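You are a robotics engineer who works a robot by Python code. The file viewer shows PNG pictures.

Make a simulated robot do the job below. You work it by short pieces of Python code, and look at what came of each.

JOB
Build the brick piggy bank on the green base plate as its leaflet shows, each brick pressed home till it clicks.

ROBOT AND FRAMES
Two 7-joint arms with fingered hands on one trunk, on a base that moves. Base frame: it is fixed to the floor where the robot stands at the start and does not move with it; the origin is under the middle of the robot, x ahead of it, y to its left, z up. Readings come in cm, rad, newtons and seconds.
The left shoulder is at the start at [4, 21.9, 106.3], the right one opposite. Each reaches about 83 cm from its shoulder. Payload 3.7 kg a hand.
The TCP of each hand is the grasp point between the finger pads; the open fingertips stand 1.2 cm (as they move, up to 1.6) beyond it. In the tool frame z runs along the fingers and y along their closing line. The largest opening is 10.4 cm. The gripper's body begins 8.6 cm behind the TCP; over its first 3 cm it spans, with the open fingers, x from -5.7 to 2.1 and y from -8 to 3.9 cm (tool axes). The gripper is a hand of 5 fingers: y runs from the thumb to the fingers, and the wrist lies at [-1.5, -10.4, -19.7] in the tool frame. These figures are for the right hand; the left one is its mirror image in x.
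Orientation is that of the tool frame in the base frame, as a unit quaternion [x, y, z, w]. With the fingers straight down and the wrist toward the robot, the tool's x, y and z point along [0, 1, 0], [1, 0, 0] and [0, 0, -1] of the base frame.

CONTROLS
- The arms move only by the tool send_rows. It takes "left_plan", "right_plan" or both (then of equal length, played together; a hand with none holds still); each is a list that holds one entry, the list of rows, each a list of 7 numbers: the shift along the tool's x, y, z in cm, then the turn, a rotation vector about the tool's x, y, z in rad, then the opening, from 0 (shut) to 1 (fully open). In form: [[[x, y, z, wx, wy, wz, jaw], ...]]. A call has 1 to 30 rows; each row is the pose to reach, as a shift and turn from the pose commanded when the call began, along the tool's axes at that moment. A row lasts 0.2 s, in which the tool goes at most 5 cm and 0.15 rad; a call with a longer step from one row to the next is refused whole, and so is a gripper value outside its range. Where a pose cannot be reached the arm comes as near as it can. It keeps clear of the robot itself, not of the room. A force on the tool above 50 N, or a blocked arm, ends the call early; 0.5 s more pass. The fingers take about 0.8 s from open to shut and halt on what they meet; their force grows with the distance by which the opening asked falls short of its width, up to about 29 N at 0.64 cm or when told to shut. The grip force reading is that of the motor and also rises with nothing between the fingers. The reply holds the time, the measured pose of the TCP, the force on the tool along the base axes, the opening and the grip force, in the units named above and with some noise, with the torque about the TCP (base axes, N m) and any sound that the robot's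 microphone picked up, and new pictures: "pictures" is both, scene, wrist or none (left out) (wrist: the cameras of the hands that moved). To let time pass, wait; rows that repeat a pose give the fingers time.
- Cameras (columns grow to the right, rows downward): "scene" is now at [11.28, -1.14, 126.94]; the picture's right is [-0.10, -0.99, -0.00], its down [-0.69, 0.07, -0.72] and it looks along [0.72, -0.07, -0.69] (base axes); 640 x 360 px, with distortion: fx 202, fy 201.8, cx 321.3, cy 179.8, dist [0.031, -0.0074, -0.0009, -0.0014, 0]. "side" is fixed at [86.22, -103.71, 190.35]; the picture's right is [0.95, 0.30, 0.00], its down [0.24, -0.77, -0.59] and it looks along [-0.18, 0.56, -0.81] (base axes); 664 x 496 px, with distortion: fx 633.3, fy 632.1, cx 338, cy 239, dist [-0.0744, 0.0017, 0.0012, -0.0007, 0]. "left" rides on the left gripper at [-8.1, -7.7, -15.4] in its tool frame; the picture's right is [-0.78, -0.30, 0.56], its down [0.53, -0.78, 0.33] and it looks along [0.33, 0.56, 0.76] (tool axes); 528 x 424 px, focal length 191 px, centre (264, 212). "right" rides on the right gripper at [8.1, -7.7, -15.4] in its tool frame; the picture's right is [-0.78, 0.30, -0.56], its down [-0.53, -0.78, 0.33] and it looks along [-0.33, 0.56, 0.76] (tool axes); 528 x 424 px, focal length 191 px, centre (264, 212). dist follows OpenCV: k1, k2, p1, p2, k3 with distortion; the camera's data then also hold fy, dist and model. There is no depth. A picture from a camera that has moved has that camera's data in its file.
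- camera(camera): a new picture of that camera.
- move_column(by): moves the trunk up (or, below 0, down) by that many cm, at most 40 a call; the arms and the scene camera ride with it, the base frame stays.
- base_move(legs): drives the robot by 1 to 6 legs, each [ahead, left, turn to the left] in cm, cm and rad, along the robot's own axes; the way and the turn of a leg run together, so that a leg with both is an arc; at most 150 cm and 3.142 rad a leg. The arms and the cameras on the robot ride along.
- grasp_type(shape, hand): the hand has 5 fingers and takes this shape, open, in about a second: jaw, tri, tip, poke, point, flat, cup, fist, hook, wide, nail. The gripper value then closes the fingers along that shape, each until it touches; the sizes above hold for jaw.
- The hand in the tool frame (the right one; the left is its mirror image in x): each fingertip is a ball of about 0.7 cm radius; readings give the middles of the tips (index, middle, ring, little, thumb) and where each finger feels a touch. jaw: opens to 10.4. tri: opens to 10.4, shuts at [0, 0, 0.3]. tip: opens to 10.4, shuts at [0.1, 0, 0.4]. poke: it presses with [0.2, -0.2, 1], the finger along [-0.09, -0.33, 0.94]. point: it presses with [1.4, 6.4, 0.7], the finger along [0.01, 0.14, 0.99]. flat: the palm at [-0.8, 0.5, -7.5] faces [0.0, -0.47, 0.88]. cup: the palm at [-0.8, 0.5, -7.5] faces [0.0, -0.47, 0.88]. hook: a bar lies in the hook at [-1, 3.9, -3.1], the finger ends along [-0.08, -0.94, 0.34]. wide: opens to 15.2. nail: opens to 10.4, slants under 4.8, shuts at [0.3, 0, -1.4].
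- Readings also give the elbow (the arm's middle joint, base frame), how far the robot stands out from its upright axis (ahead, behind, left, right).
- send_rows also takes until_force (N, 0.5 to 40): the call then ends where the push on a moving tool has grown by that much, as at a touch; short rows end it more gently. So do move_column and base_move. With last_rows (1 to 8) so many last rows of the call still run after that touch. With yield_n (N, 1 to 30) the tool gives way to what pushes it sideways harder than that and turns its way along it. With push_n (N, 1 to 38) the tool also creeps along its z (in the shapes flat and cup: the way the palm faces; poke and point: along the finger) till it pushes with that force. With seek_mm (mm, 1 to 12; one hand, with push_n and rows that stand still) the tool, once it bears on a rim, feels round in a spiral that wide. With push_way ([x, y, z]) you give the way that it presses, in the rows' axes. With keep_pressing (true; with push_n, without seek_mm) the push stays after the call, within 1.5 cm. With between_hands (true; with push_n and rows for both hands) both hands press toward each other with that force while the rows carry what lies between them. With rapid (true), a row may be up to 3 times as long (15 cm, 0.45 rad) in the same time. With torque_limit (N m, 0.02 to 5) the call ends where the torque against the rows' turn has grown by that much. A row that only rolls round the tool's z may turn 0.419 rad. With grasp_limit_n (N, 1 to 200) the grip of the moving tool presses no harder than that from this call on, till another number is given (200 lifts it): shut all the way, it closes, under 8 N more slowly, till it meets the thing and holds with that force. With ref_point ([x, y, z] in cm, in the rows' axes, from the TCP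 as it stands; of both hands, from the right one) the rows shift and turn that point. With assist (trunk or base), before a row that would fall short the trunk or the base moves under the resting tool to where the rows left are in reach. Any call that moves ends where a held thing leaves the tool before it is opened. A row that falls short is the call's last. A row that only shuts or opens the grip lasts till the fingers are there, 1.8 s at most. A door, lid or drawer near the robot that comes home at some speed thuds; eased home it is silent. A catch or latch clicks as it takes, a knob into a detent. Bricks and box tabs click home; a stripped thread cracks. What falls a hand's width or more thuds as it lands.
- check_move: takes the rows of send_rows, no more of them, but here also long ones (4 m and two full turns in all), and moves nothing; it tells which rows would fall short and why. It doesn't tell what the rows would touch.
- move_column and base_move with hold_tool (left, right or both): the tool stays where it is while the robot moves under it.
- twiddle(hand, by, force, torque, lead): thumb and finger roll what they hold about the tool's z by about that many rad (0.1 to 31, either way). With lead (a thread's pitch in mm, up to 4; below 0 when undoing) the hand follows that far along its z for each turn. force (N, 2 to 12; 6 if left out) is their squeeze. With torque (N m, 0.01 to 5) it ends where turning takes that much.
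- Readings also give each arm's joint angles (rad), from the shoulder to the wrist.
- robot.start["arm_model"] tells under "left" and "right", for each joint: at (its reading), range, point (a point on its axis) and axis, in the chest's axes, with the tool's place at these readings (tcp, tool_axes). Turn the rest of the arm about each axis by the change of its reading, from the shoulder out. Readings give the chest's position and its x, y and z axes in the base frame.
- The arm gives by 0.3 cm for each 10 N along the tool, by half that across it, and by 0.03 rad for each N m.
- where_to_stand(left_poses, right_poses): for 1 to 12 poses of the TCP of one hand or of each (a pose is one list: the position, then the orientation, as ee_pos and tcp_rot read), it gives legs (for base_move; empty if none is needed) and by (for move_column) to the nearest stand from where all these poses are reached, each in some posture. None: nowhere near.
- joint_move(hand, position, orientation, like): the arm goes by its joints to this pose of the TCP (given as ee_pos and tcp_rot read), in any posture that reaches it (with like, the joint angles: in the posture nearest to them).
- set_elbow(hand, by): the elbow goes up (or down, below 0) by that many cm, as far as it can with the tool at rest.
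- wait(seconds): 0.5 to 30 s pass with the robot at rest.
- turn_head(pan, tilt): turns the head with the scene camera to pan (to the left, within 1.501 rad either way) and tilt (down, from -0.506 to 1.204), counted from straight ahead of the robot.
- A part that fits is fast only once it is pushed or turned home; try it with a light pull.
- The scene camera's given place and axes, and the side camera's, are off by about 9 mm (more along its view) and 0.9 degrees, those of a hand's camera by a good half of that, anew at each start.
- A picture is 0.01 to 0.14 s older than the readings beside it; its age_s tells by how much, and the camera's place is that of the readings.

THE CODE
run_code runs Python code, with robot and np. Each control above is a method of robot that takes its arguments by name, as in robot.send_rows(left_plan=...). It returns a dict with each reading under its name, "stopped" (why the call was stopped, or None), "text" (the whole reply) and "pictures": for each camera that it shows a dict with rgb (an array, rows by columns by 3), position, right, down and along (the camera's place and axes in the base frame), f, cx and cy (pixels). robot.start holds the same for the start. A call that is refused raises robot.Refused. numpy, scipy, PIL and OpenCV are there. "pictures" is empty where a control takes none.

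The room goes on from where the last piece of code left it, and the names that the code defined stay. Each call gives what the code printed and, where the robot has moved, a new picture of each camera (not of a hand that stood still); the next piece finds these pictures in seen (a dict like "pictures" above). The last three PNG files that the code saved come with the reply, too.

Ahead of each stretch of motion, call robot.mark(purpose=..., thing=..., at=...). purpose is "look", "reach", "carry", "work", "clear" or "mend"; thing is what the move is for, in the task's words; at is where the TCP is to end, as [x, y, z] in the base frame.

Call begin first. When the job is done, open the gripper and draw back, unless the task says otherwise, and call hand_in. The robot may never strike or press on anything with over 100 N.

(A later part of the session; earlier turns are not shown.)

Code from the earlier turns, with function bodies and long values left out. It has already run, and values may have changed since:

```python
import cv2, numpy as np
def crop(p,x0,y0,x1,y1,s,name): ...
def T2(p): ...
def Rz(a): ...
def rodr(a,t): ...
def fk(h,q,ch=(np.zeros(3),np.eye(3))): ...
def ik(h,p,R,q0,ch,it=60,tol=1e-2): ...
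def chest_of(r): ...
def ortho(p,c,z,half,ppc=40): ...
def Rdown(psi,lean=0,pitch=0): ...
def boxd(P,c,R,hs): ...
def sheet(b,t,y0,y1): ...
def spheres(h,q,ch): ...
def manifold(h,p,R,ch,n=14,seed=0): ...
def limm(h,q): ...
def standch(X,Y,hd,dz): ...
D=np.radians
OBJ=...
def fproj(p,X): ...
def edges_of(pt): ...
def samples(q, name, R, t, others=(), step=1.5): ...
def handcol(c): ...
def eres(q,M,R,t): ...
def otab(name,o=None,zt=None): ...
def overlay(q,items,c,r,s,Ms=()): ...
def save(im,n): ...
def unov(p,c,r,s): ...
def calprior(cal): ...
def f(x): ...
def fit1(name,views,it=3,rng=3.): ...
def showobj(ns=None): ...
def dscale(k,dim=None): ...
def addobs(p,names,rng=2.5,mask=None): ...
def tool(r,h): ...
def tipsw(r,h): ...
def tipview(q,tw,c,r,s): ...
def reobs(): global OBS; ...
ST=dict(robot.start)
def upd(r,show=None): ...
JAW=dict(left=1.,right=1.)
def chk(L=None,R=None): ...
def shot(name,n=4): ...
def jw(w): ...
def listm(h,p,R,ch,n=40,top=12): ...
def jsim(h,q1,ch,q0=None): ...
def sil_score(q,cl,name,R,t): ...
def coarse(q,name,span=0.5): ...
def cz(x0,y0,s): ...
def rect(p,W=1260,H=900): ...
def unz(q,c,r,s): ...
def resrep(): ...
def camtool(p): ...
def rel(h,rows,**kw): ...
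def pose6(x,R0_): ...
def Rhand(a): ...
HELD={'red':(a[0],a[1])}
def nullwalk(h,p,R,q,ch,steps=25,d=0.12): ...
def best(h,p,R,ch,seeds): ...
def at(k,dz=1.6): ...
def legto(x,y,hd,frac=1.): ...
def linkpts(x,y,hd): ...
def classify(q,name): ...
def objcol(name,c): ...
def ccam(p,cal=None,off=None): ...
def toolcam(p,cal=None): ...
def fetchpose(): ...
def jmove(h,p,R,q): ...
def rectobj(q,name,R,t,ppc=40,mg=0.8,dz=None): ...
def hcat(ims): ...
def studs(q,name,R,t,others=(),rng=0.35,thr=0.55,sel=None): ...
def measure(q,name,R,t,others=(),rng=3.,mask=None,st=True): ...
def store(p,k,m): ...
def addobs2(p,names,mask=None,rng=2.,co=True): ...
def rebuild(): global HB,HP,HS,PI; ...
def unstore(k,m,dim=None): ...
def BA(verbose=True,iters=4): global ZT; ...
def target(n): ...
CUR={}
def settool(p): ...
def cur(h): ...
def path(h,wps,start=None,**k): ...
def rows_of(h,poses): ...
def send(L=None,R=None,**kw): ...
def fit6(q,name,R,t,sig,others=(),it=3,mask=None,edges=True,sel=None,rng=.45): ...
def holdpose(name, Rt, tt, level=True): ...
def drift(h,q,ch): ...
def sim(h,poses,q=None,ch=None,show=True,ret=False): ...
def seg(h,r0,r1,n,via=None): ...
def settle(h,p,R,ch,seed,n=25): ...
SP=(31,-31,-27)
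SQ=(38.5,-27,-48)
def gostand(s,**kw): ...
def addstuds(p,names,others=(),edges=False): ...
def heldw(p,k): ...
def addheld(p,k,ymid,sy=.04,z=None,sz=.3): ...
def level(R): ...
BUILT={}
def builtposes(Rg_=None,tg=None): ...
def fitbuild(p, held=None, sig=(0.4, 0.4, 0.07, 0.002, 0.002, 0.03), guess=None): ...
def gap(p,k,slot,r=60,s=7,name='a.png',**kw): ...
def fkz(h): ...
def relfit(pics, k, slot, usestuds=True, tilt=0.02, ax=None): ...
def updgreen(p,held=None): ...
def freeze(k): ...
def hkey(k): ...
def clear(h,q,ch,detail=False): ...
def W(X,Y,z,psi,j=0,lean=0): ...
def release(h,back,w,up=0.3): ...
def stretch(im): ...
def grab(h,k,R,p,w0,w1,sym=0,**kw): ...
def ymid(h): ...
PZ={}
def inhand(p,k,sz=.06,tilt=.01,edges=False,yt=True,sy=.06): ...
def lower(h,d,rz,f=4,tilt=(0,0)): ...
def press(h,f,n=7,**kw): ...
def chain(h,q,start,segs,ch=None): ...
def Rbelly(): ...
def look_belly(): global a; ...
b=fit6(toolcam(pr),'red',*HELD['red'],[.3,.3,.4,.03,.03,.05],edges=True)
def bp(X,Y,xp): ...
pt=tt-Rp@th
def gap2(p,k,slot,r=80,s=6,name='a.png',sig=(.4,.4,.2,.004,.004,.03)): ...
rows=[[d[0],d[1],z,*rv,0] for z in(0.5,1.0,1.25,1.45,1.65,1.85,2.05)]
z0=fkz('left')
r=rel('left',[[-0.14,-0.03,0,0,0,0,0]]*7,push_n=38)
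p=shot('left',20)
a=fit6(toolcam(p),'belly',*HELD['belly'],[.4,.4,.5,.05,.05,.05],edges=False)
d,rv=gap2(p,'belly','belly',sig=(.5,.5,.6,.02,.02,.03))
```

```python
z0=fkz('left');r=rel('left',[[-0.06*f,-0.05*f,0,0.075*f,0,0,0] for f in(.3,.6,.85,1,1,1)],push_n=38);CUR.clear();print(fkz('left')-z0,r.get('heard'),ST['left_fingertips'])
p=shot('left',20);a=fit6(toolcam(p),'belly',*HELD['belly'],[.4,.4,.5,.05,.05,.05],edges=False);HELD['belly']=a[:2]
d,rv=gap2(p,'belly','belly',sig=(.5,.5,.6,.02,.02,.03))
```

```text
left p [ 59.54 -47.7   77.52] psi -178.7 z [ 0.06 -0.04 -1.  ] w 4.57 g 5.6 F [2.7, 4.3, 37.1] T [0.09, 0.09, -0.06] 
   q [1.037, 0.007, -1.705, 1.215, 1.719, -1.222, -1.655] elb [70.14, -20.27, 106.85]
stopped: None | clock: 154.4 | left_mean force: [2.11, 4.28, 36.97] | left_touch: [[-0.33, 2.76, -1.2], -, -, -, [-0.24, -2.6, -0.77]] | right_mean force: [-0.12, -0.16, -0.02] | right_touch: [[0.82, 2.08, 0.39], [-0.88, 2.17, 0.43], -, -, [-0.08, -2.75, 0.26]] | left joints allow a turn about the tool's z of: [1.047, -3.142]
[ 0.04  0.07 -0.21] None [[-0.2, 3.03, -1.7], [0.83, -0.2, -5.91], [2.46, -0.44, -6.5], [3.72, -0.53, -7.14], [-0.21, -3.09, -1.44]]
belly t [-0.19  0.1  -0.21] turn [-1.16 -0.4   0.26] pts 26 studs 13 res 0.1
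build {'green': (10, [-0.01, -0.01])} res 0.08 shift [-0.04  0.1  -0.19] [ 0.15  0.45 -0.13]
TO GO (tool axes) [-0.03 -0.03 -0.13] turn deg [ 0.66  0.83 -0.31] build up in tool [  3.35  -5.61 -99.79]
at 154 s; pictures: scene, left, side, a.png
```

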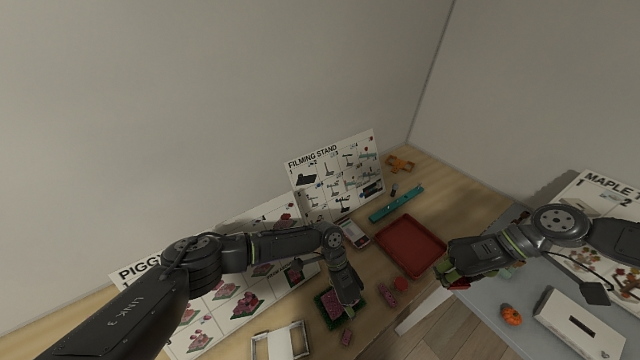

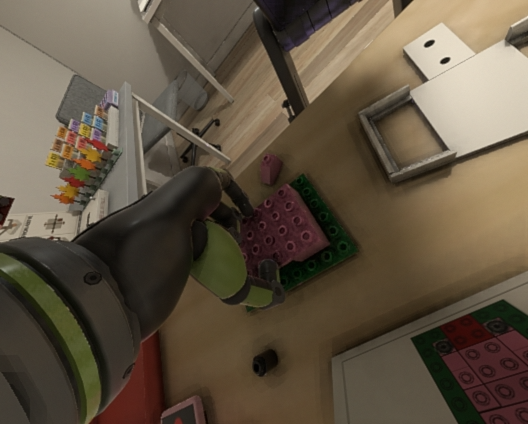

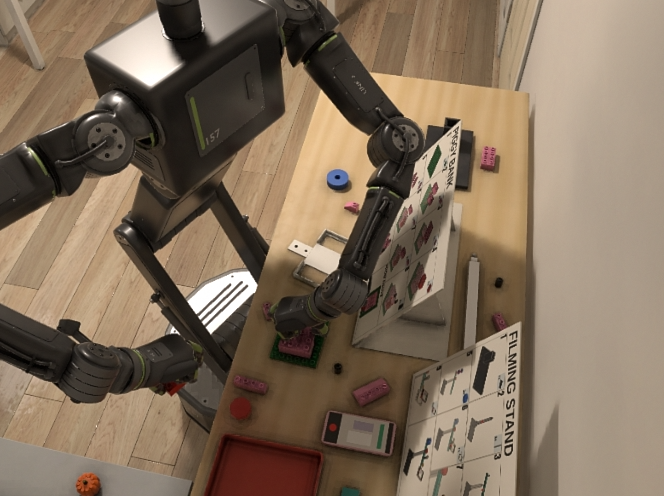

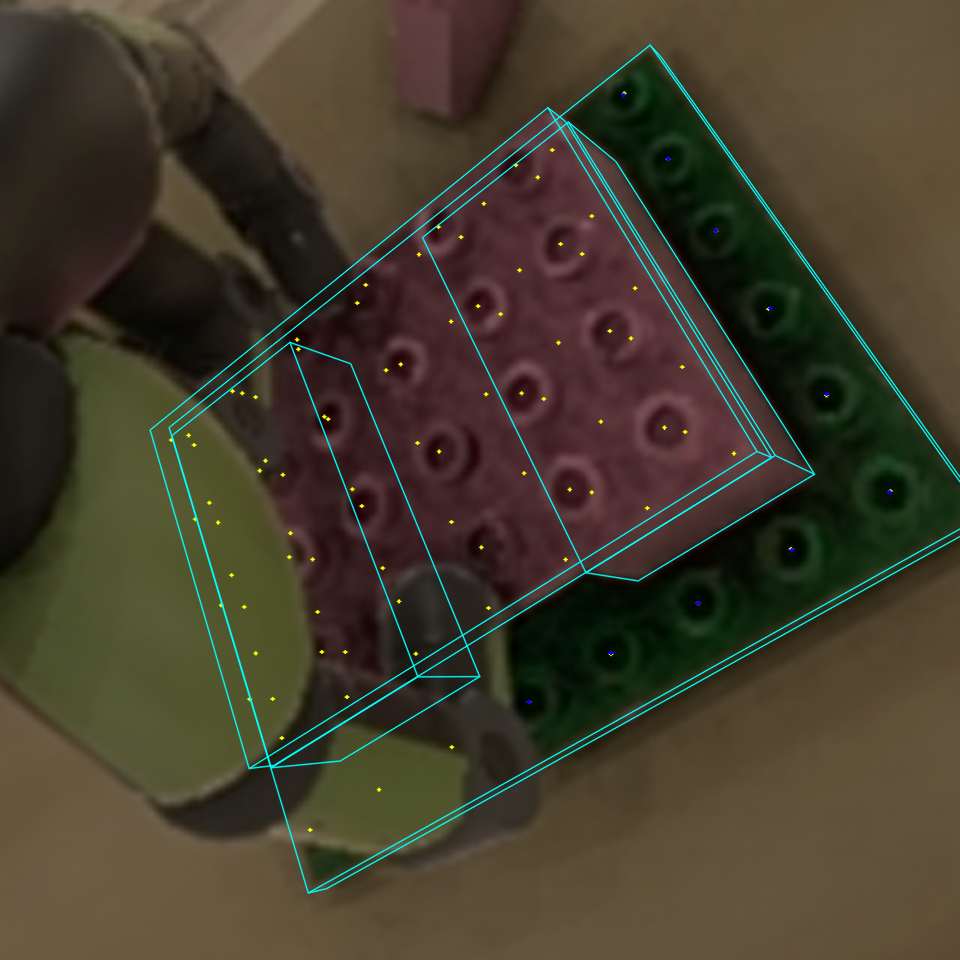

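```python
z0=fkz('left');r=rel('left',[[-0.05,-0.03,z,0,0,0,0] for z in(0.15,0.3,0.3,0.3)]);CUR.clear();print(fkz('left')-z0,r.get('heard'),ST['left_fingertips'])
p=shot('left',20);a=fit6(toolcam(p),'belly',*HELD['belly'],[.4,.4,.5,.05,.05,.05],edges=False);HELD['belly']=a[:2]
d,rv=gap2(p,'belly','belly',sig=(.5,.5,.6,.02,.02,.03))
crop(shot('scene',16),305,280,375,345,12,'b.png')
```

```text
left p [ 59.55 -47.71  77.49] psi -178.9 z [ 0.06 -0.04 -1.  ] w 4.57 g 6.0 F [2.5, 3.7, 42.7] T [0.09, -0.11, -0.04] 
   q [1.037, 0.007, -1.705, 1.218, 1.714, -1.218, -1.653] elb [70.38, -20.0, 107.08]
stopped: None | clock: 155.3 | left_mean force: [2.66, 4.63, 43.6] | left_touch: [[-0.37, 2.77, -1.21], -, -, -, [-0.04, -2.56, -0.71]] | right_mean force: [-0.01, -0.17, 0.14] | right_touch: [[0.86, 2.16, 0.35], [-0.92, 2.15, 0.44], -, -, [0.09, -2.74, 0.29]] | left joints allow a turn about the tool's z of: [1.047, -2.967] | heard: click
[ 0.   -0.09 -0.  ] click [[-0.26, 3.11, -1.6], [0.83, -0.2, -5.91], [2.46, -0.44, -6.5], [3.72, -0.53, -7.14], [-0.21, -3.09, -1.44]]
belly t [-0.17  0.14 -0.19] turn [-0.57  0.03 -0.11] pts 28 studs 14 res 0.11
build {'green': (10, [0.01, 0.07])} res 0.09 shift [ 0.05  0.01 -0.19] [0.25 0.44 0.02]
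TO GO (tool axes) [-0.05 -0.05 -0.17] turn deg [ 1.17  0.55 -0.08] build up in tool [  3.81  -5.71 -99.76]
at 155 s; pictures: scene, side, a.png, b.png
```

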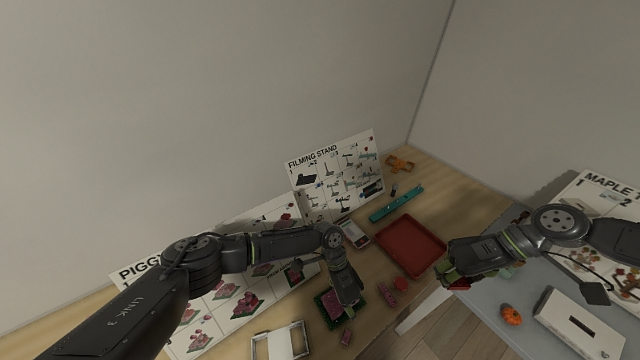

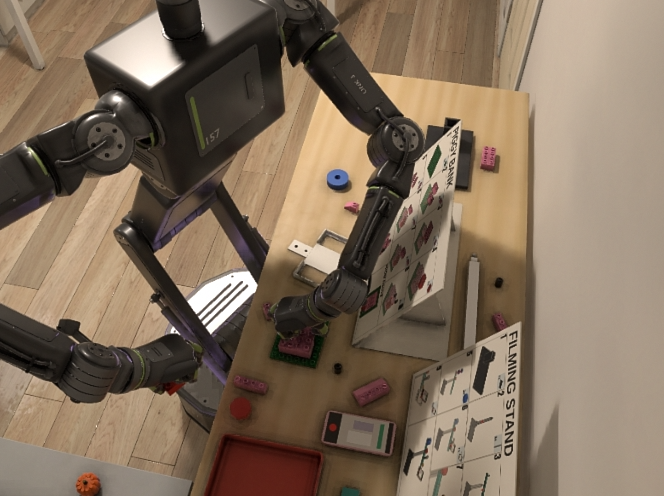

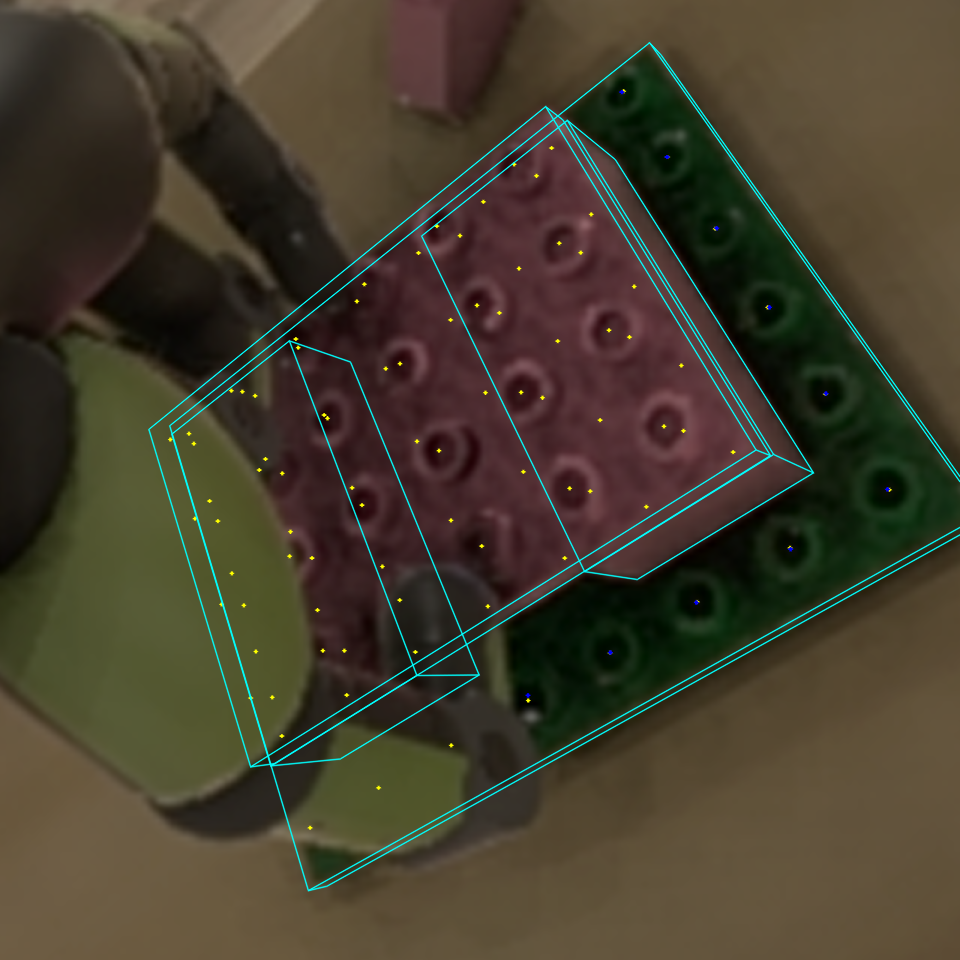

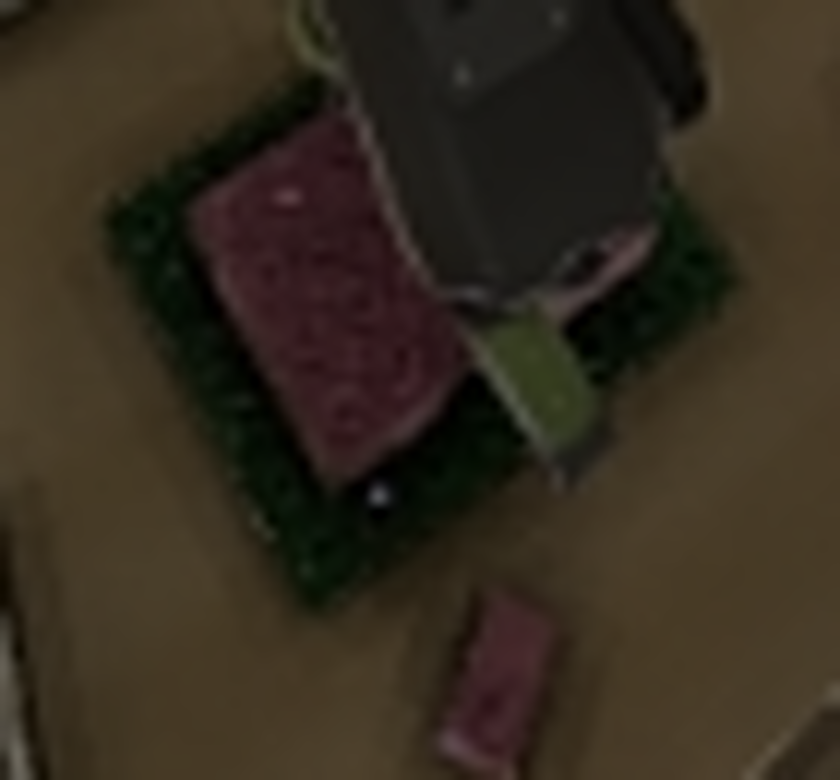

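```python
BUILT['belly']='belly';updgreen(p)
ch=chest_of(ST);qR=np.array(ST['right_joint angles']);sR=tool(ST,'right')
gy=np.degrees(OBJ['green'][2]);print(gy)
def TP(slot,psi,dz=2.0,off=(0,0,0),j=0):
    Rt,tt=target(slot);return (tt+Rt@np.array(off)+[0,0,dz],Rdown(D(psi)),j)
def OP(k,psi,dz=2.0,off=(0,0,0),j=0,lean=0):
    Rk,tk=otab(k);return (tk+Rk@np.array(off)+[0,0,dz],Rdown(D(psi),D(lean)),j)
def up(w,dz): return (w[0]+[0,0,dz],w[1],w[2])
def tour(h,q,s,ws,ch,dz=6):
    for n,w in ws:
        P_=path(h,[up((s[0],s[1],0),dz),up(w,dz),w],start=s,v=4.3,w=.135);P_+=[P_[-1]]*8;print(n,end=': ')
        q=sim(h,P_,q=q,ch=ch);s=w[:2]
    return q,s
ws=[('snout',TP('snout',gy+180)),('a14',OP('a14',0.4)),('side',TP('side1',gy+180)),('slope',OP('slope',44.8)),('rump',TP('rump',gy+90)),('black1',OP('black1',20)),('eye',TP('eye1',gy+90)),('ear2',OP('ear2',37)),('ear',TP('ear1',gy+90)),('ear1',OP('ear1',78)),('mid',TP('ear2',130)),('ear',TP('ear2',gy+270))]
tour('right',qR,sR,ws,ch);
```

```text
build {'green': (10, [0.07, 0.16]), 'belly': (14, [0.04, -0.09])} res 0.17 shift [ 0.06  0.04 -0.08] [-0.1  -0.04  0.06]
green now [ 59.36 -47.41  75.08] -86.3292193082131
-86.3292193082131
snout: right 19 rows; q [ 0.69  0.8  -1.2   1.77  1.56 -1.15 -1.28] elb [ 36.4  -75.15 106.02] lim 0.36  {'leaf': (8.0, 32, 10)}
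a14: right 25 rows; q [ 0.02  1.15 -0.91  2.14  0.12 -0.7   0.93] elb [ 20.79 -76.56 109.25] lim 0.21  {}
side: right 25 rows; q [ 0.69  0.83 -1.27  1.88  1.51 -1.08 -1.19] elb [ 35.62 -75.64 106.46] lim 0.2  {}
slope: right 19 rows; q [ 0.77  0.56 -1.16  1.32  1.33 -0.8  -0.65] elb [ 42.77 -71.   104.21] lim 0.49  {'leaf': (3.8, 20, 6), 'fs': (4.0, 18, 10)}
rump: right 19 rows; q [ 0.3   0.67 -1.23  2.22 -0.   -1.26  0.94] elb [ 30.95 -69.64  99.  ] lim 0.15  {'leaf': (3.1, 20, 3), 'fs': (4.6, 32, 0), 'self': (3.0, 14, 8)}
black1: right 16 rows; q [ 0.56  0.73 -1.18  1.8   0.57 -0.79  0.38] elb [ 35.49 -73.01 102.97] lim 0.15  {'self': (3.0, 14, 1), 'leaf': (2.4, 31, 7)}
eye: right 16 rows; q [ 0.29  0.94 -1.12  2.32  0.13 -1.1   0.92] elb [ 26.82 -74.95 104.65] lim 0.06  {'leaf': (2.9, 31, 0), 'self': (5.6, 14, 5)}
ear2: right 17 rows; q [ 0.27  0.93 -1.33  2.23  0.22 -0.77  0.43] elb [ 26.41 -74.52 104.15] lim 0.02  {'self': (1.6, 26, 4)}
ear: right 17 rows; q [ 0.29  0.87 -1.13  2.39  0.12 -1.23  0.92] elb [ 27.91 -73.83 103.12] lim 0.0 SHORT 0.9 {'self': (0.9, 26, 3)}
ear1: right 24 rows; q [ 0.59 -0.15 -1.59  1.46  0.69 -0.95 -0.15] elb [ 48.12 -49.7   97.85] lim 0.0 SHORT 0.5 {'self': (-0.8, 26, 7), 'leaf': (2.6, 32, 15)}
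mid: right 23 rows; q [ 1.04  0.57 -1.48  1.61  1.77 -1.44 -1.69] elb [ 46.43 -72.7  109.81] lim 0.25  {'leaf': (3.2, 32, 0), 'self': (0.2, 3, 0)}
ear: right 20 rows; q [ 1.33  0.29 -1.9   1.51  1.83 -1.61 -2.36] elb [ 54.82 -67.14 115.69] lim 0.26  {'leaf': (6.6, 13, 11)}
at 155 s; pictures: none, as the robot has not moved
```

```python
print(SQ,SP)
ch=chest_of(ST);qL=np.array(ST['left_joint angles']);sL=tool(ST,'left')
q,s=chain('left',qL,sL,[[(sL[0]+[0,0,6],Rdown(D(-172)),.5),W(61,-47,97,-135),W(73,-37,109,-70)]],ch)
chq=standch(*SQ,17);pq,Rq,_,_=fk('left',q,chq);print('after base move',T2(pq),np.degrees(np.arctan2(Rq[1,1],Rq[0,1])),clear('left',q,chq,True))
for f in(.25,.5,.75): print(clear('left',q,standch(*(np.array(SP)*(1-f)+np.array(SQ)*f),17),True))
print(T2(at('b14')),np.degrees(OBJ['b14'][2]))
for ln in(4,8,12):
    q2,s2=chain('left',q,(pq,Rq),[[W(88,-44,106,-70,0,ln),W(92.5,-43.5,92,-60,0,ln),up(OP('b14',-56.4,lean=ln),5),OP('b14',-56.4,lean=ln)]],chq)
    sim('left',[OP('b14',-56.4,lean=ln)]*10,q=q2,ch=chq)
for ps_ in(-60,-72,-85):
    q2,s2=chain('left',q,(pq,Rq),[[W(88,-36,106,-75,0,5),W(92,-33,92,ps_,0,5),up(OP('black2',ps_,lean=5),5),OP('black2',ps_,lean=5)]],chq)
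```

```text
(38.5, -27, -48) (31, -31, -27)
left 17 rows; q [ 1.51  1.04 -1.31  2.21  1.47 -1.14  0.34] elb [ 71.28   9.55 123.11] lim 0.31  {'leaf': (5.9, 32, 16), 'self': (7.4, 3, 0)}
after base move [ 75.78 -47.71 108.65] -91.18271818165445 {'leaf': (4.4, 32), 'wall': (6.0, 5)}
{'leaf': (4.9, 32)}
{'leaf': (4.6, 32)}
{'leaf': (4.4, 32)}
[ 94.66 -43.71  76.61] -56.42425029241702
left 12 rows; q [ 0.9   0.99 -1.52  1.57  0.59 -0.57  0.82] elb [ 86.94  -0.5  111.52] lim 0.32  {'leaf': (-0.2, 26, 8), 'wall': (0.9, 18, 9), 'fs': (8.0, 20, 6), 'strut': (3.0, 26, 11)}
left 10 rows; q [ 0.87  0.99 -1.48  1.57  0.59 -0.58  0.79] elb [ 86.71  -0.32 111.12] lim 0.95  {'leaf': (3.1, 9, 8), 'strut': (3.0, 26, 0), 'wall': (0.9, 18, 0)}
left 12 rows; q [ 0.91  0.98 -1.54  1.59  0.48 -0.64  0.88] elb [ 86.98  -0.92 111.32] lim 0.32  {'leaf': (-1.2, 26, 8), 'wall': (1.2, 18, 9), 'fs': (7.9, 20, 6), 'strut': (1.9, 26, 11)}
left 10 rows; q [ 0.87  0.98 -1.49  1.59  0.49 -0.65  0.85] elb [ 86.73  -0.72 110.89] lim 0.92  {'leaf': (2.5, 9, 6), 'strut': (1.9, 26, 0), 'wall': (1.2, 18, 0)}
left 12 rows; q [ 0.91  0.96 -1.55  1.62  0.39 -0.71  0.93] elb [ 87.04  -1.43 111.11] lim 0.31  {'leaf': (-1.7, 26, 8), 'wall': (1.4, 18, 9), 'fs': (7.8, 20, 6), 'strut': (0.8, 26, 11)}
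left 10 rows; q [ 0.88  0.96 -1.5   1.62  0.4  -0.72  0.9 ] elb [ 86.76  -1.2  110.62] lim 0.9  {'leaf': (1.8, 9, 8), 'strut': (0.8, 26, 0), 'wall': (1.4, 18, 0)}
left 13 rows; q [ 0.83  1.29 -1.62  1.77  0.38 -0.39  0.94] elb [ 84.7    7.52 115.85] lim 0.28  {'leaf': (-1.4, 26, 9), 'wall': (2.3, 18, 10), 'strut': (1.6, 26, 12)}
left 13 rows; q [ 0.86  1.29 -1.64  1.7   0.83 -0.24  0.34] elb [ 84.79   7.53 116.18] lim 0.28  {'leaf': (-0.5, 26, 9), 'wall': (2.5, 18, 10), 'strut': (2.5, 26, 12)}
left 13 rows; q [ 0.89  1.28 -1.65  1.62  1.74 -0.25 -0.73] elb [ 85.04   7.13 116.19] lim 0.28  {'leaf': (1.1, 26, 9), 'wall': (2.3, 14, 10), 'strut': (4.0, 26, 12)}
at 155 s; pictures: none, as the robot has not moved
```

```python
robot.mark(purpose='clear',thing='pink 4x6 plate',at=[59.4,-47.5,81.5])
r=rel('left',[[0.08,0.03,-0.8,-0.03,0,0,0],[0.12,0.05,-1.55,-0.06,0,0,0],[0.12,0.05,-1.95,-0.06,0,0,0.5],[0.12,0.05,-2.6,-0.06,0,0,0.52],[0.12,0.05,-4.2,-0.06,0,0,0.55]],grasp_limit_n=200);CUR.clear();print(r.get('heard'))
p=shot('left',20);updgreen(p);updgreen(p)
del BUILT['belly']
save(relfit([p],'belly','belly',tilt=.05),'a.png');BUILT['belly']='belly'
```

```text
left p [ 59.31 -47.24  79.53] psi -179.0 z [ 0.01 -0.03 -1.  ] w 5.72 g 0.0 F [0.5, 0.3, -0.7] T [0.02, -0.01, 0.01] 
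   q [1.051, 0.037, -1.662, 1.262, 1.758, -1.272, -1.642] elb [70.74, -19.59, 107.71]
stopped: None | clock: 156.8 | right_touch: [[0.87, 2.08, 0.41], [-0.84, 2.18, 0.45], -, -, [0.06, -2.69, 0.32]] | left joints allow a turn about the tool's z of: [1.571, -3.142]
None
build {'green': (10, [0.05, 0.06]), 'belly': (18, [-0.01, -0.02])} res 0.12 shift [-0.01  0.04 -0.13] [-0.08 -0.02  0.12]
green now [ 59.32 -47.4   75.13] -86.45659488708614
build {'green': (10, [0.05, 0.06]), 'belly': (18, [-0.01, -0.02])} res 0.12 shift [ 0.   -0.   -0.13] [-0.08 -0.03 -0.  ]
green now [ 59.32 -47.4   75.13] -86.45809441647697
belly offset from seat [ 0.02 -0.    0.08] [-0.66 -0.15  0.11] sd [0.03 0.04 0.06] [[20, 0, 45, 36]]
at 157 s; pictures: scene, left, side, a.png
```

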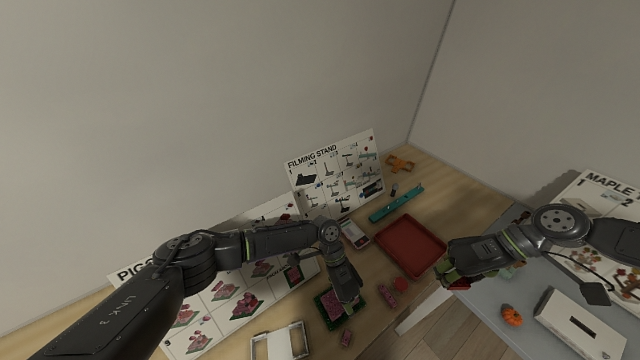

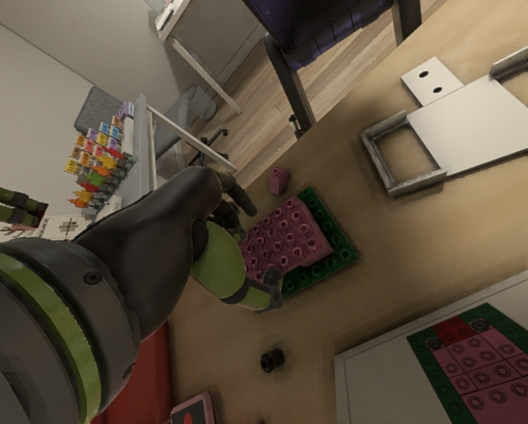

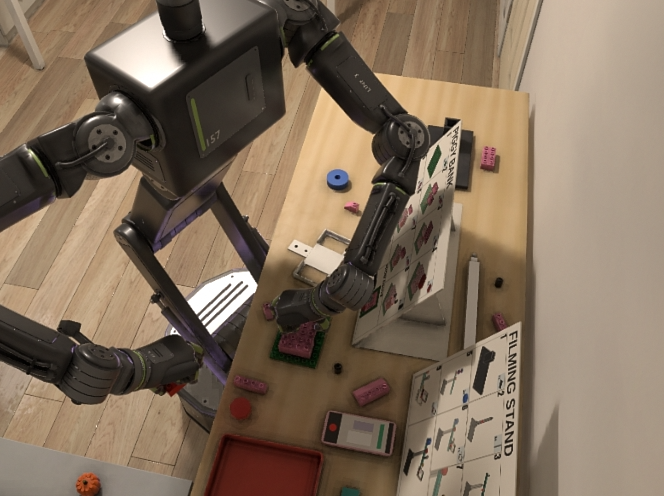

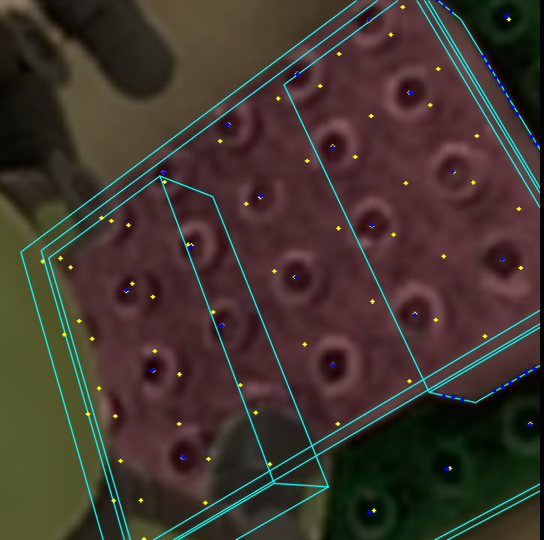

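```python
pr=shot('right',12);PZ['red']=1.52;HELD['red']=(b[0],b[1]);a=inhand(pr,'red',sz=.1,tilt=.01,edges=True);print(a[0])
tS,RS=holdpose('red',*target('snout'))
if RS[1,1]<0: tS,RS=holdpose('red',target('snout')[0]@Rz(np.pi),target('snout')[1])
print(tS,np.degrees(np.arctan2(RS[1,1],RS[0,1])))
CUR.clear();settool(p);settool(pr);JAW['left']=.55;JAW['right']=0
PL=path('left',[(cur('left')[0]+[0,0,5],Rdown(D(-172)),.55),W(61,-47,97,-135,.6),W(73,-37,109,-70,.7)],v=4,w=.135)
PR=path('right',[(tS+[-2,-4,9],Rdown(D(88)),0),(tS+[0,0,4],RS,0),(tS+[0,0,1.3],RS,0)],v=3.5)
n=len(PL)-len(PR);print(len(PL),len(PR));PR=[(cur('right')[0],cur('right')[1],0)]*n+PR
sim('left',PL);sim('right',PR)
def mutual(PL,PR):
    ch=chest_of(ST);q1=np.array(ST['left_joint angles']);q2=np.array(ST['right_joint angles']);m=[]
    for A_,B_ in zip(PL,PR):
        q1,_=ik('left',A_[0],A_[1],drift('left',q1,ch),ch,it=20,tol=.03);q2,_=ik('right',B_[0],B_[1],drift('right',q2,ch),ch,it=20,tol=.03)
        S1=spheres('left',q1,ch);S2=spheres('right',q2,ch);m.append((np.linalg.norm(S1[:,None,:3]-S2[None,:,:3],axis=2)-S1[:,None,3]-S2[None,:,3]).min())
    print('between arms',np.round(m,0));return min(m)
mm=mutual(PL,PR)
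```

```text
red t [ 0.05 -0.27  1.5 ] turn [0.08 0.68 1.42] pts 101 studs 6 res 0.5
[[-0.03  1.   -0.01]
 [ 1.    0.03  0.  ]
 [ 0.   -0.01 -1.  ]]
[ 59.59 -51.13  79.71] 95.31996753805475
16 10
left 16 rows; q [ 1.52  1.05 -1.31  2.22  1.47 -1.14  0.34] elb [ 71.29   9.54 123.03] lim 0.3  {'leaf': (5.7, 5, 2)}
right 16 rows; q [ 0.74  0.8  -1.24  1.8   1.58 -1.15 -1.26] elb [ 37.19 -75.85 106.59] lim 0.39  {}
between arms [17. 16. 17. 18. 20. 23. 24. 23. 22. 22. 21. 21. 21. 22. 24. 25.]
at 157 s; pictures: none, as the robot has not moved
```

```python
robot.mark(purpose='carry',thing='red 2x3 brick (snout)',at=[float(v) for v in tS])
r=send(L=PL,R=PR)
pr=shot('right',16);d,rz=gap(pr,'red','snout',r=70,s=6,edges=True)
```

```text
left p [ 76.31 -29.46 108.73] psi -70.1 z [-0.01 -0.   -1.  ] w 7.39 g 0.0 F [0.2, 0.1, -0.7] T [0.0, 0.05, -0.01] 
   q [1.569, 1.058, -1.374, 2.22, 1.484, -1.11, 0.349] elb [71.36, 9.67, 124.12]
right p [ 59.65 -51.18  81.01] psi 95.4 z [ 0. -0. -1.] w 3.39 g 28.9 F [0.5, 0.5, 0.0] T [0.0, 0.01, 0.0] 
   q [0.717, 0.806, -1.213, 1.808, 1.567, -1.166, -1.265] elb [36.96, -75.33, 106.55]
stopped: None | clock: 161.3 | right_touch: [[0.99, 2.1, 0.38], [-0.86, 2.12, 0.44], -, -, [-0.05, -2.79, 0.29]] | left joints allow a turn about the tool's z of: [3.316, -2.967] | right joints allow a turn about the tool's z of: [3.316, -3.142]
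red t [-0.01 -0.29  1.48] turn [-0.01  0.83 -1.03] pts 104 studs 6 res 0.56
build {'green': (6, [-0.17, 0.16]), 'belly': (7, [-0.03, -0.04])} res 0.19 shift [-0.04  0.08 -0.1 ] [-0.04  0.02  0.68]
TO GO (tool axes) [0.01 0.02 1.29] turn deg [-0.18 -0.69  1.78]
at 161 s; pictures: scene, right, left, side, a.png
```

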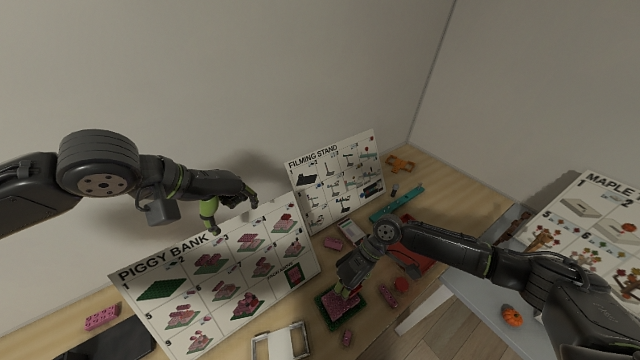

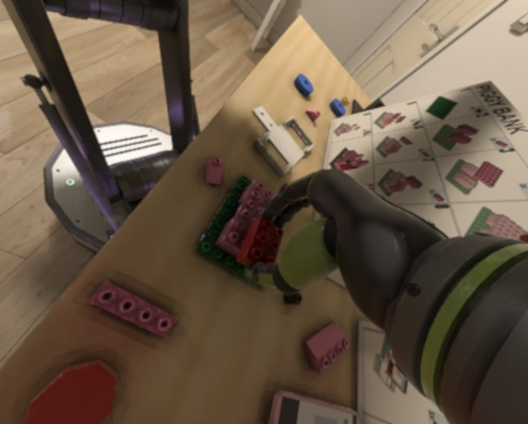

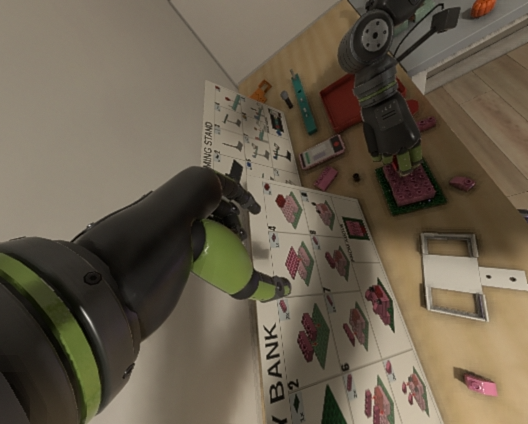

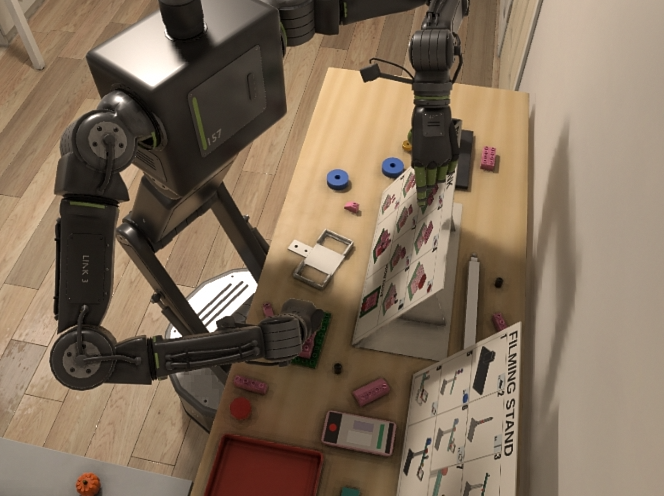

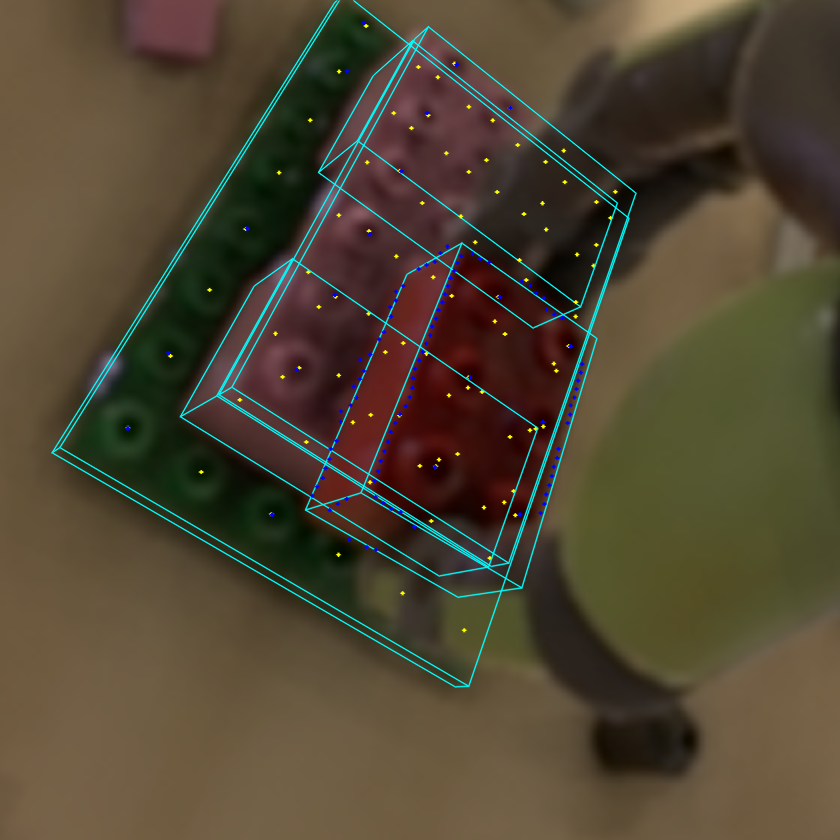

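```python
robot.mark(purpose='work',thing='red 2x3 brick (snout)',at=[float(v) for v in tS])
r=lower('right',d,D(1.3));print(ST['right_fingertips'])
pr=shot('right',16);d,rz=gap(pr,'red','snout',r=70,s=6,edges=True)
```

```text
right p [ 59.6  -51.1   80.09] psi 94.1 z [ 0. -0. -1.] w 3.39 g 29.1 F [0.9, -1.7, -0.5] T [0.04, -0.02, 0.02] 
   q [0.7, 0.799, -1.215, 1.789, 1.555, -1.143, -1.264] elb [36.87, -75.68, 106.13]
stopped: stopped in row 6 (right hand): the force on the tool changed by as much as was asked; the commanded pose now lies on the row's line, as far along as the tool got | clock: 163.1 | right_touch: [[0.93, 2.08, 0.41], [-0.83, 2.1, 0.41], -, -, [0.12, -2.77, 0.39]] | right joints allow a turn about the tool's z of: [3.316, -3.142] | stopped in row 6 (right hand): the force on the tool changed by as much as was asked; the commanded pose now lies on the row's line, as far along as the tool got
moved [ 0.08  0.07 -0.93]
[[0.89, 2.5, 0.32], [-0.96, 2.53, 0.41], [-2.54, -0.44, -6.48], [-3.69, -0.58, -7.07], [0.15, -3.06, 0.25]]
red t [ 0.05 -0.29  1.48] turn [-0.08  0.74  0.56] pts 104 studs 6 res 0.4
build {'green': (6, [-0.1, -0.02]), 'belly': (5, [0.06, 0.12])} res 0.15 shift [-0.03 -0.02 -0.07] [-0.04 -0.01  0.56]
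TO GO (tool axes) [0.01 0.01 0.32] turn deg [-0.19 -0.79 -0.14]
at 163 s; pictures: scene, right, side, a.png
```

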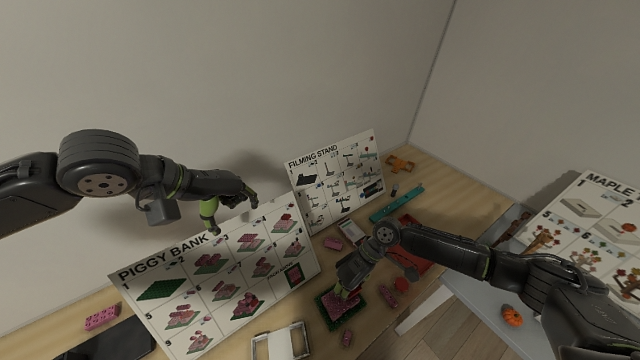

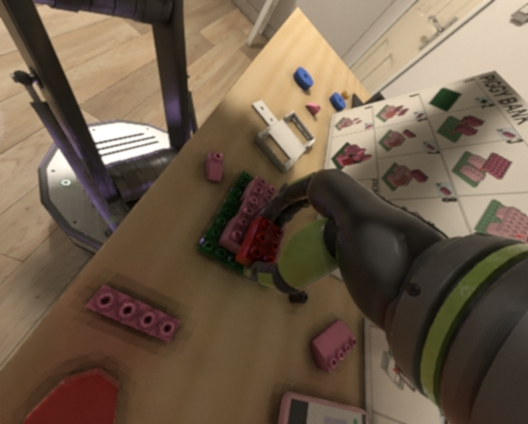

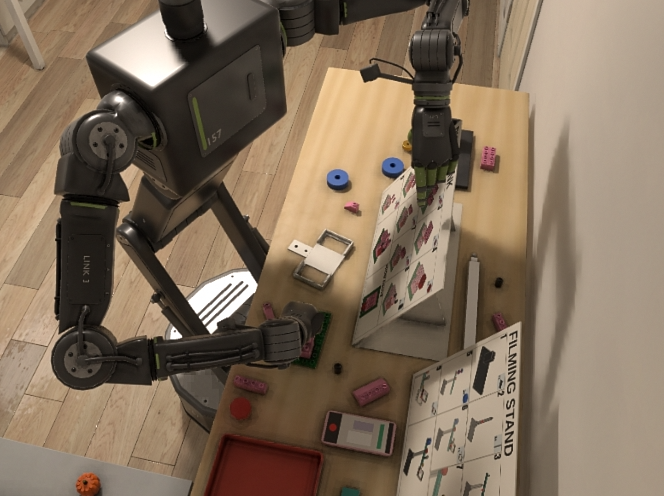

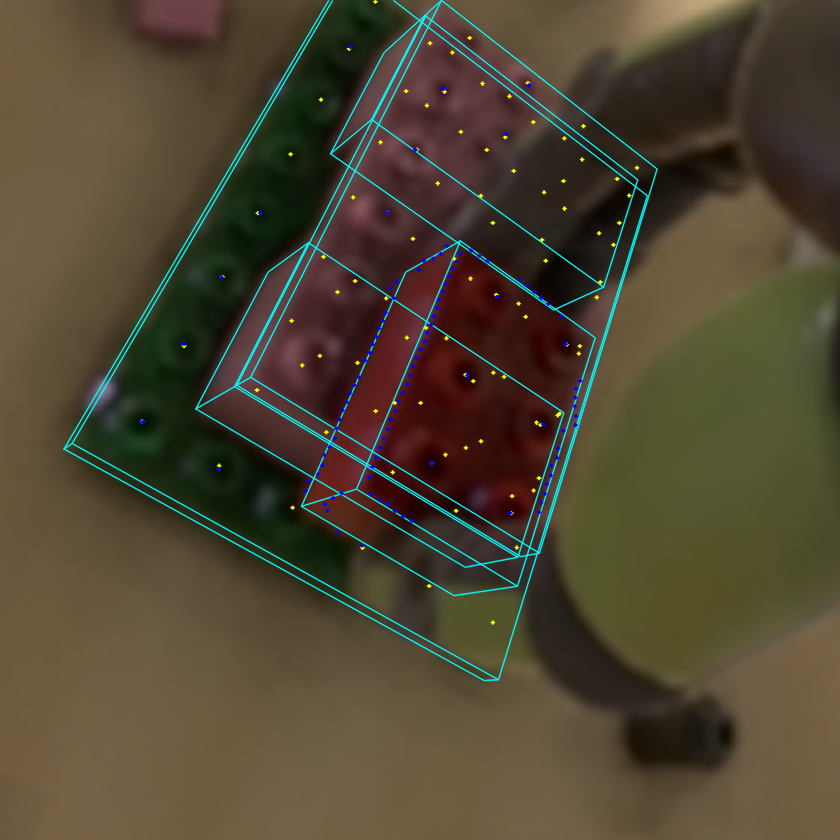

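```python
r=press('right',20,n=7);CUR.clear();print(ST['right_fingertips'])
pr=shot('right',16);d,rz=gap(pr,'red','snout',r=70,s=6,edges=True,tilt=.05,sz=.1)
```

```text
right p [ 59.67 -51.19  79.84] psi 93.9 z [-0.    0.01 -1.  ] w 3.42 g 29.0 F [-2.6, -1.5, 20.4] T [0.24, 0.18, -0.03] 
   q [0.693, 0.794, -1.21, 1.768, 1.567, -1.14, -1.285] elb [36.76, -75.34, 105.98]
stopped: None | clock: 164.7 | left_mean force: [0.2, -0.01, -0.03] | right_mean force: [-1.9, -1.73, 15.71] | right_touch: [[0.92, 2.32, 0.7], [-0.86, 1.99, 0.4], -, -, [0.0, -2.65, 0.35]] | right joints allow a turn about the tool's z of: [3.316, -3.142]
moved [ 0.16 -0.09 -0.36] HEARD None
[[0.89, 2.5, 0.32], [-0.95, 2.37, 0.4], [-2.54, -0.44, -6.48], [-3.69, -0.58, -7.07], [0.15, -3.06, 0.25]]
red t [ 0.08 -0.24  1.45] turn [-1.51  3.85 -1.1 ] pts 101 studs 6 res 0.21
build {'green': (6, [-0.13, -0.3]), 'belly': (7, [0.02, -0.0])} res 0.17 shift [-0.18  0.03 -0.08] [-0.08 -0.    1.36]
TO GO (tool axes) [-0.   -0.02  0.22] turn deg [ 1.94 -3.82  1.48]
at 165 s; pictures: scene, side, a.png
```

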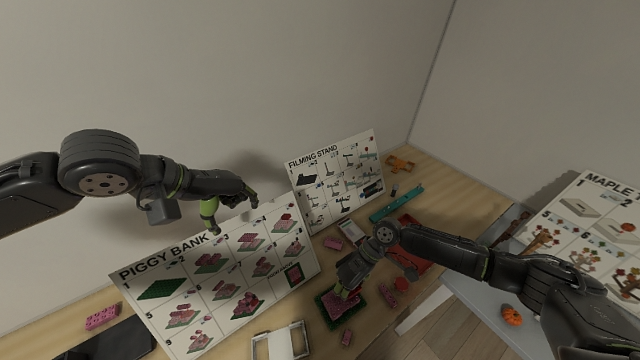

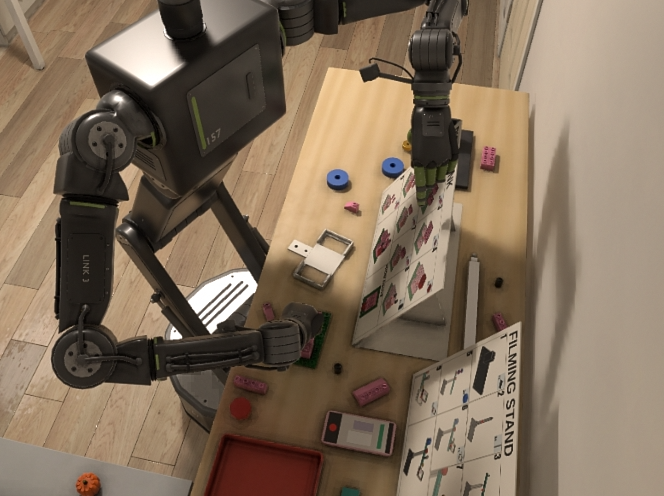

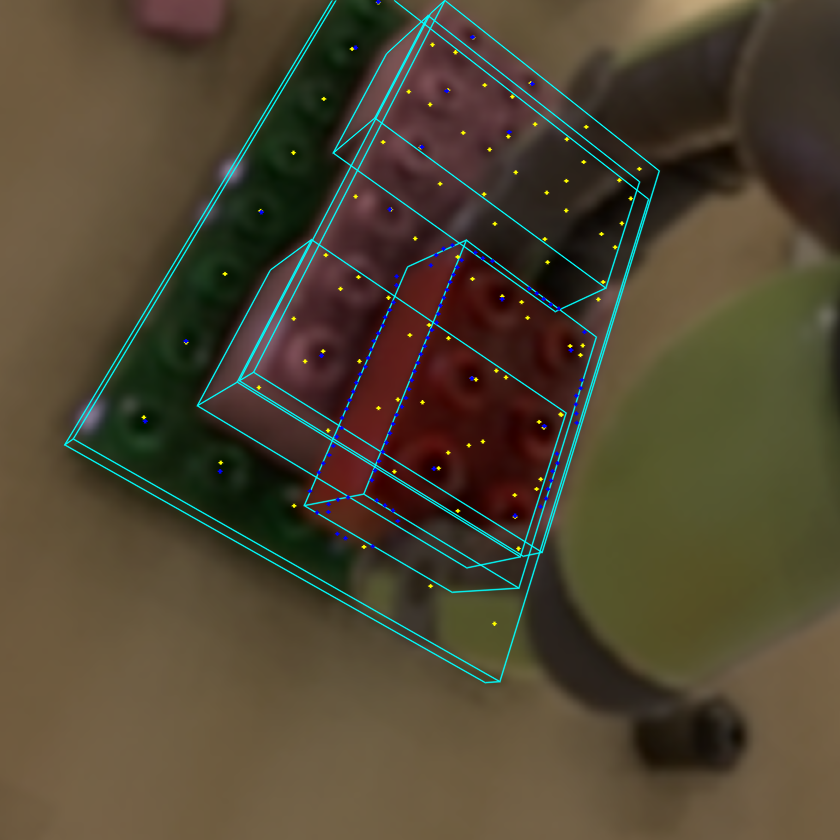

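```python
robot.mark(purpose='mend',thing='red 2x3 brick (snout)',at=[59.6,-51.1,80.3])
r=rel('right',[[0,0,-0.55,0,0,0,0],[0,-0.05,-0.7,0,0,0,jw(5.3)],[0,-0.1,-1.15,0,0,0,jw(5.3)],[0,-0.1,-1.25,0,0,0,jw(5.3)],[0,-0.1,-1.25,0,0,0,0]]);CUR.clear();print(ST['right_fingertips'],r.get('heard'))
PZ['red']=2.05;HELD['red']=(HELD['red'][0],HELD['red'][1]+[0,0.1,.55])
pr=shot('right',16);d,rz=gap(pr,'red','snout',r=70,s=6,edges=True,tilt=.05,sz=.2)
```

```text
right p [ 59.62 -51.27  80.14] psi 94.0 z [-0. -0. -1.] w 3.78 g 28.7 F [0.1, 0.0, -0.8] T [0.01, 0.0, 0.0] 
   q [0.698, 0.801, -1.208, 1.785, 1.562, -1.147, -1.269] elb [36.63, -75.48, 105.88]
stopped: None | clock: 166.9 | right_touch: [[0.9, 2.51, 0.43], [-0.9, 2.32, 0.37], -, -, [-0.07, -2.38, 0.26]] | right joints allow a turn about the tool's z of: [3.316, -3.142]
[[0.81, 2.85, 0.39], [-0.93, 2.7, 0.4], [-2.56, -0.75, -5.97], [-3.64, -0.68, -6.57], [0.14, -2.88, 0.25]] None
red t [0.18 0.03 1.82] turn [-0.43  3.61  2.04] pts 94 studs 5 res 0.31
build {'green': (6, [0.14, 0.16]), 'belly': (4, [-0.18, -0.37])} res 0.16 shift [ 0.12  0.12 -0.13] [-0.06  0.07  1.28]
TO GO (tool axes) [-0.01 -0.01  0.07] turn deg [ 0.49 -3.62 -0.42]
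at 167 s; pictures: scene, right, side, a.png
```

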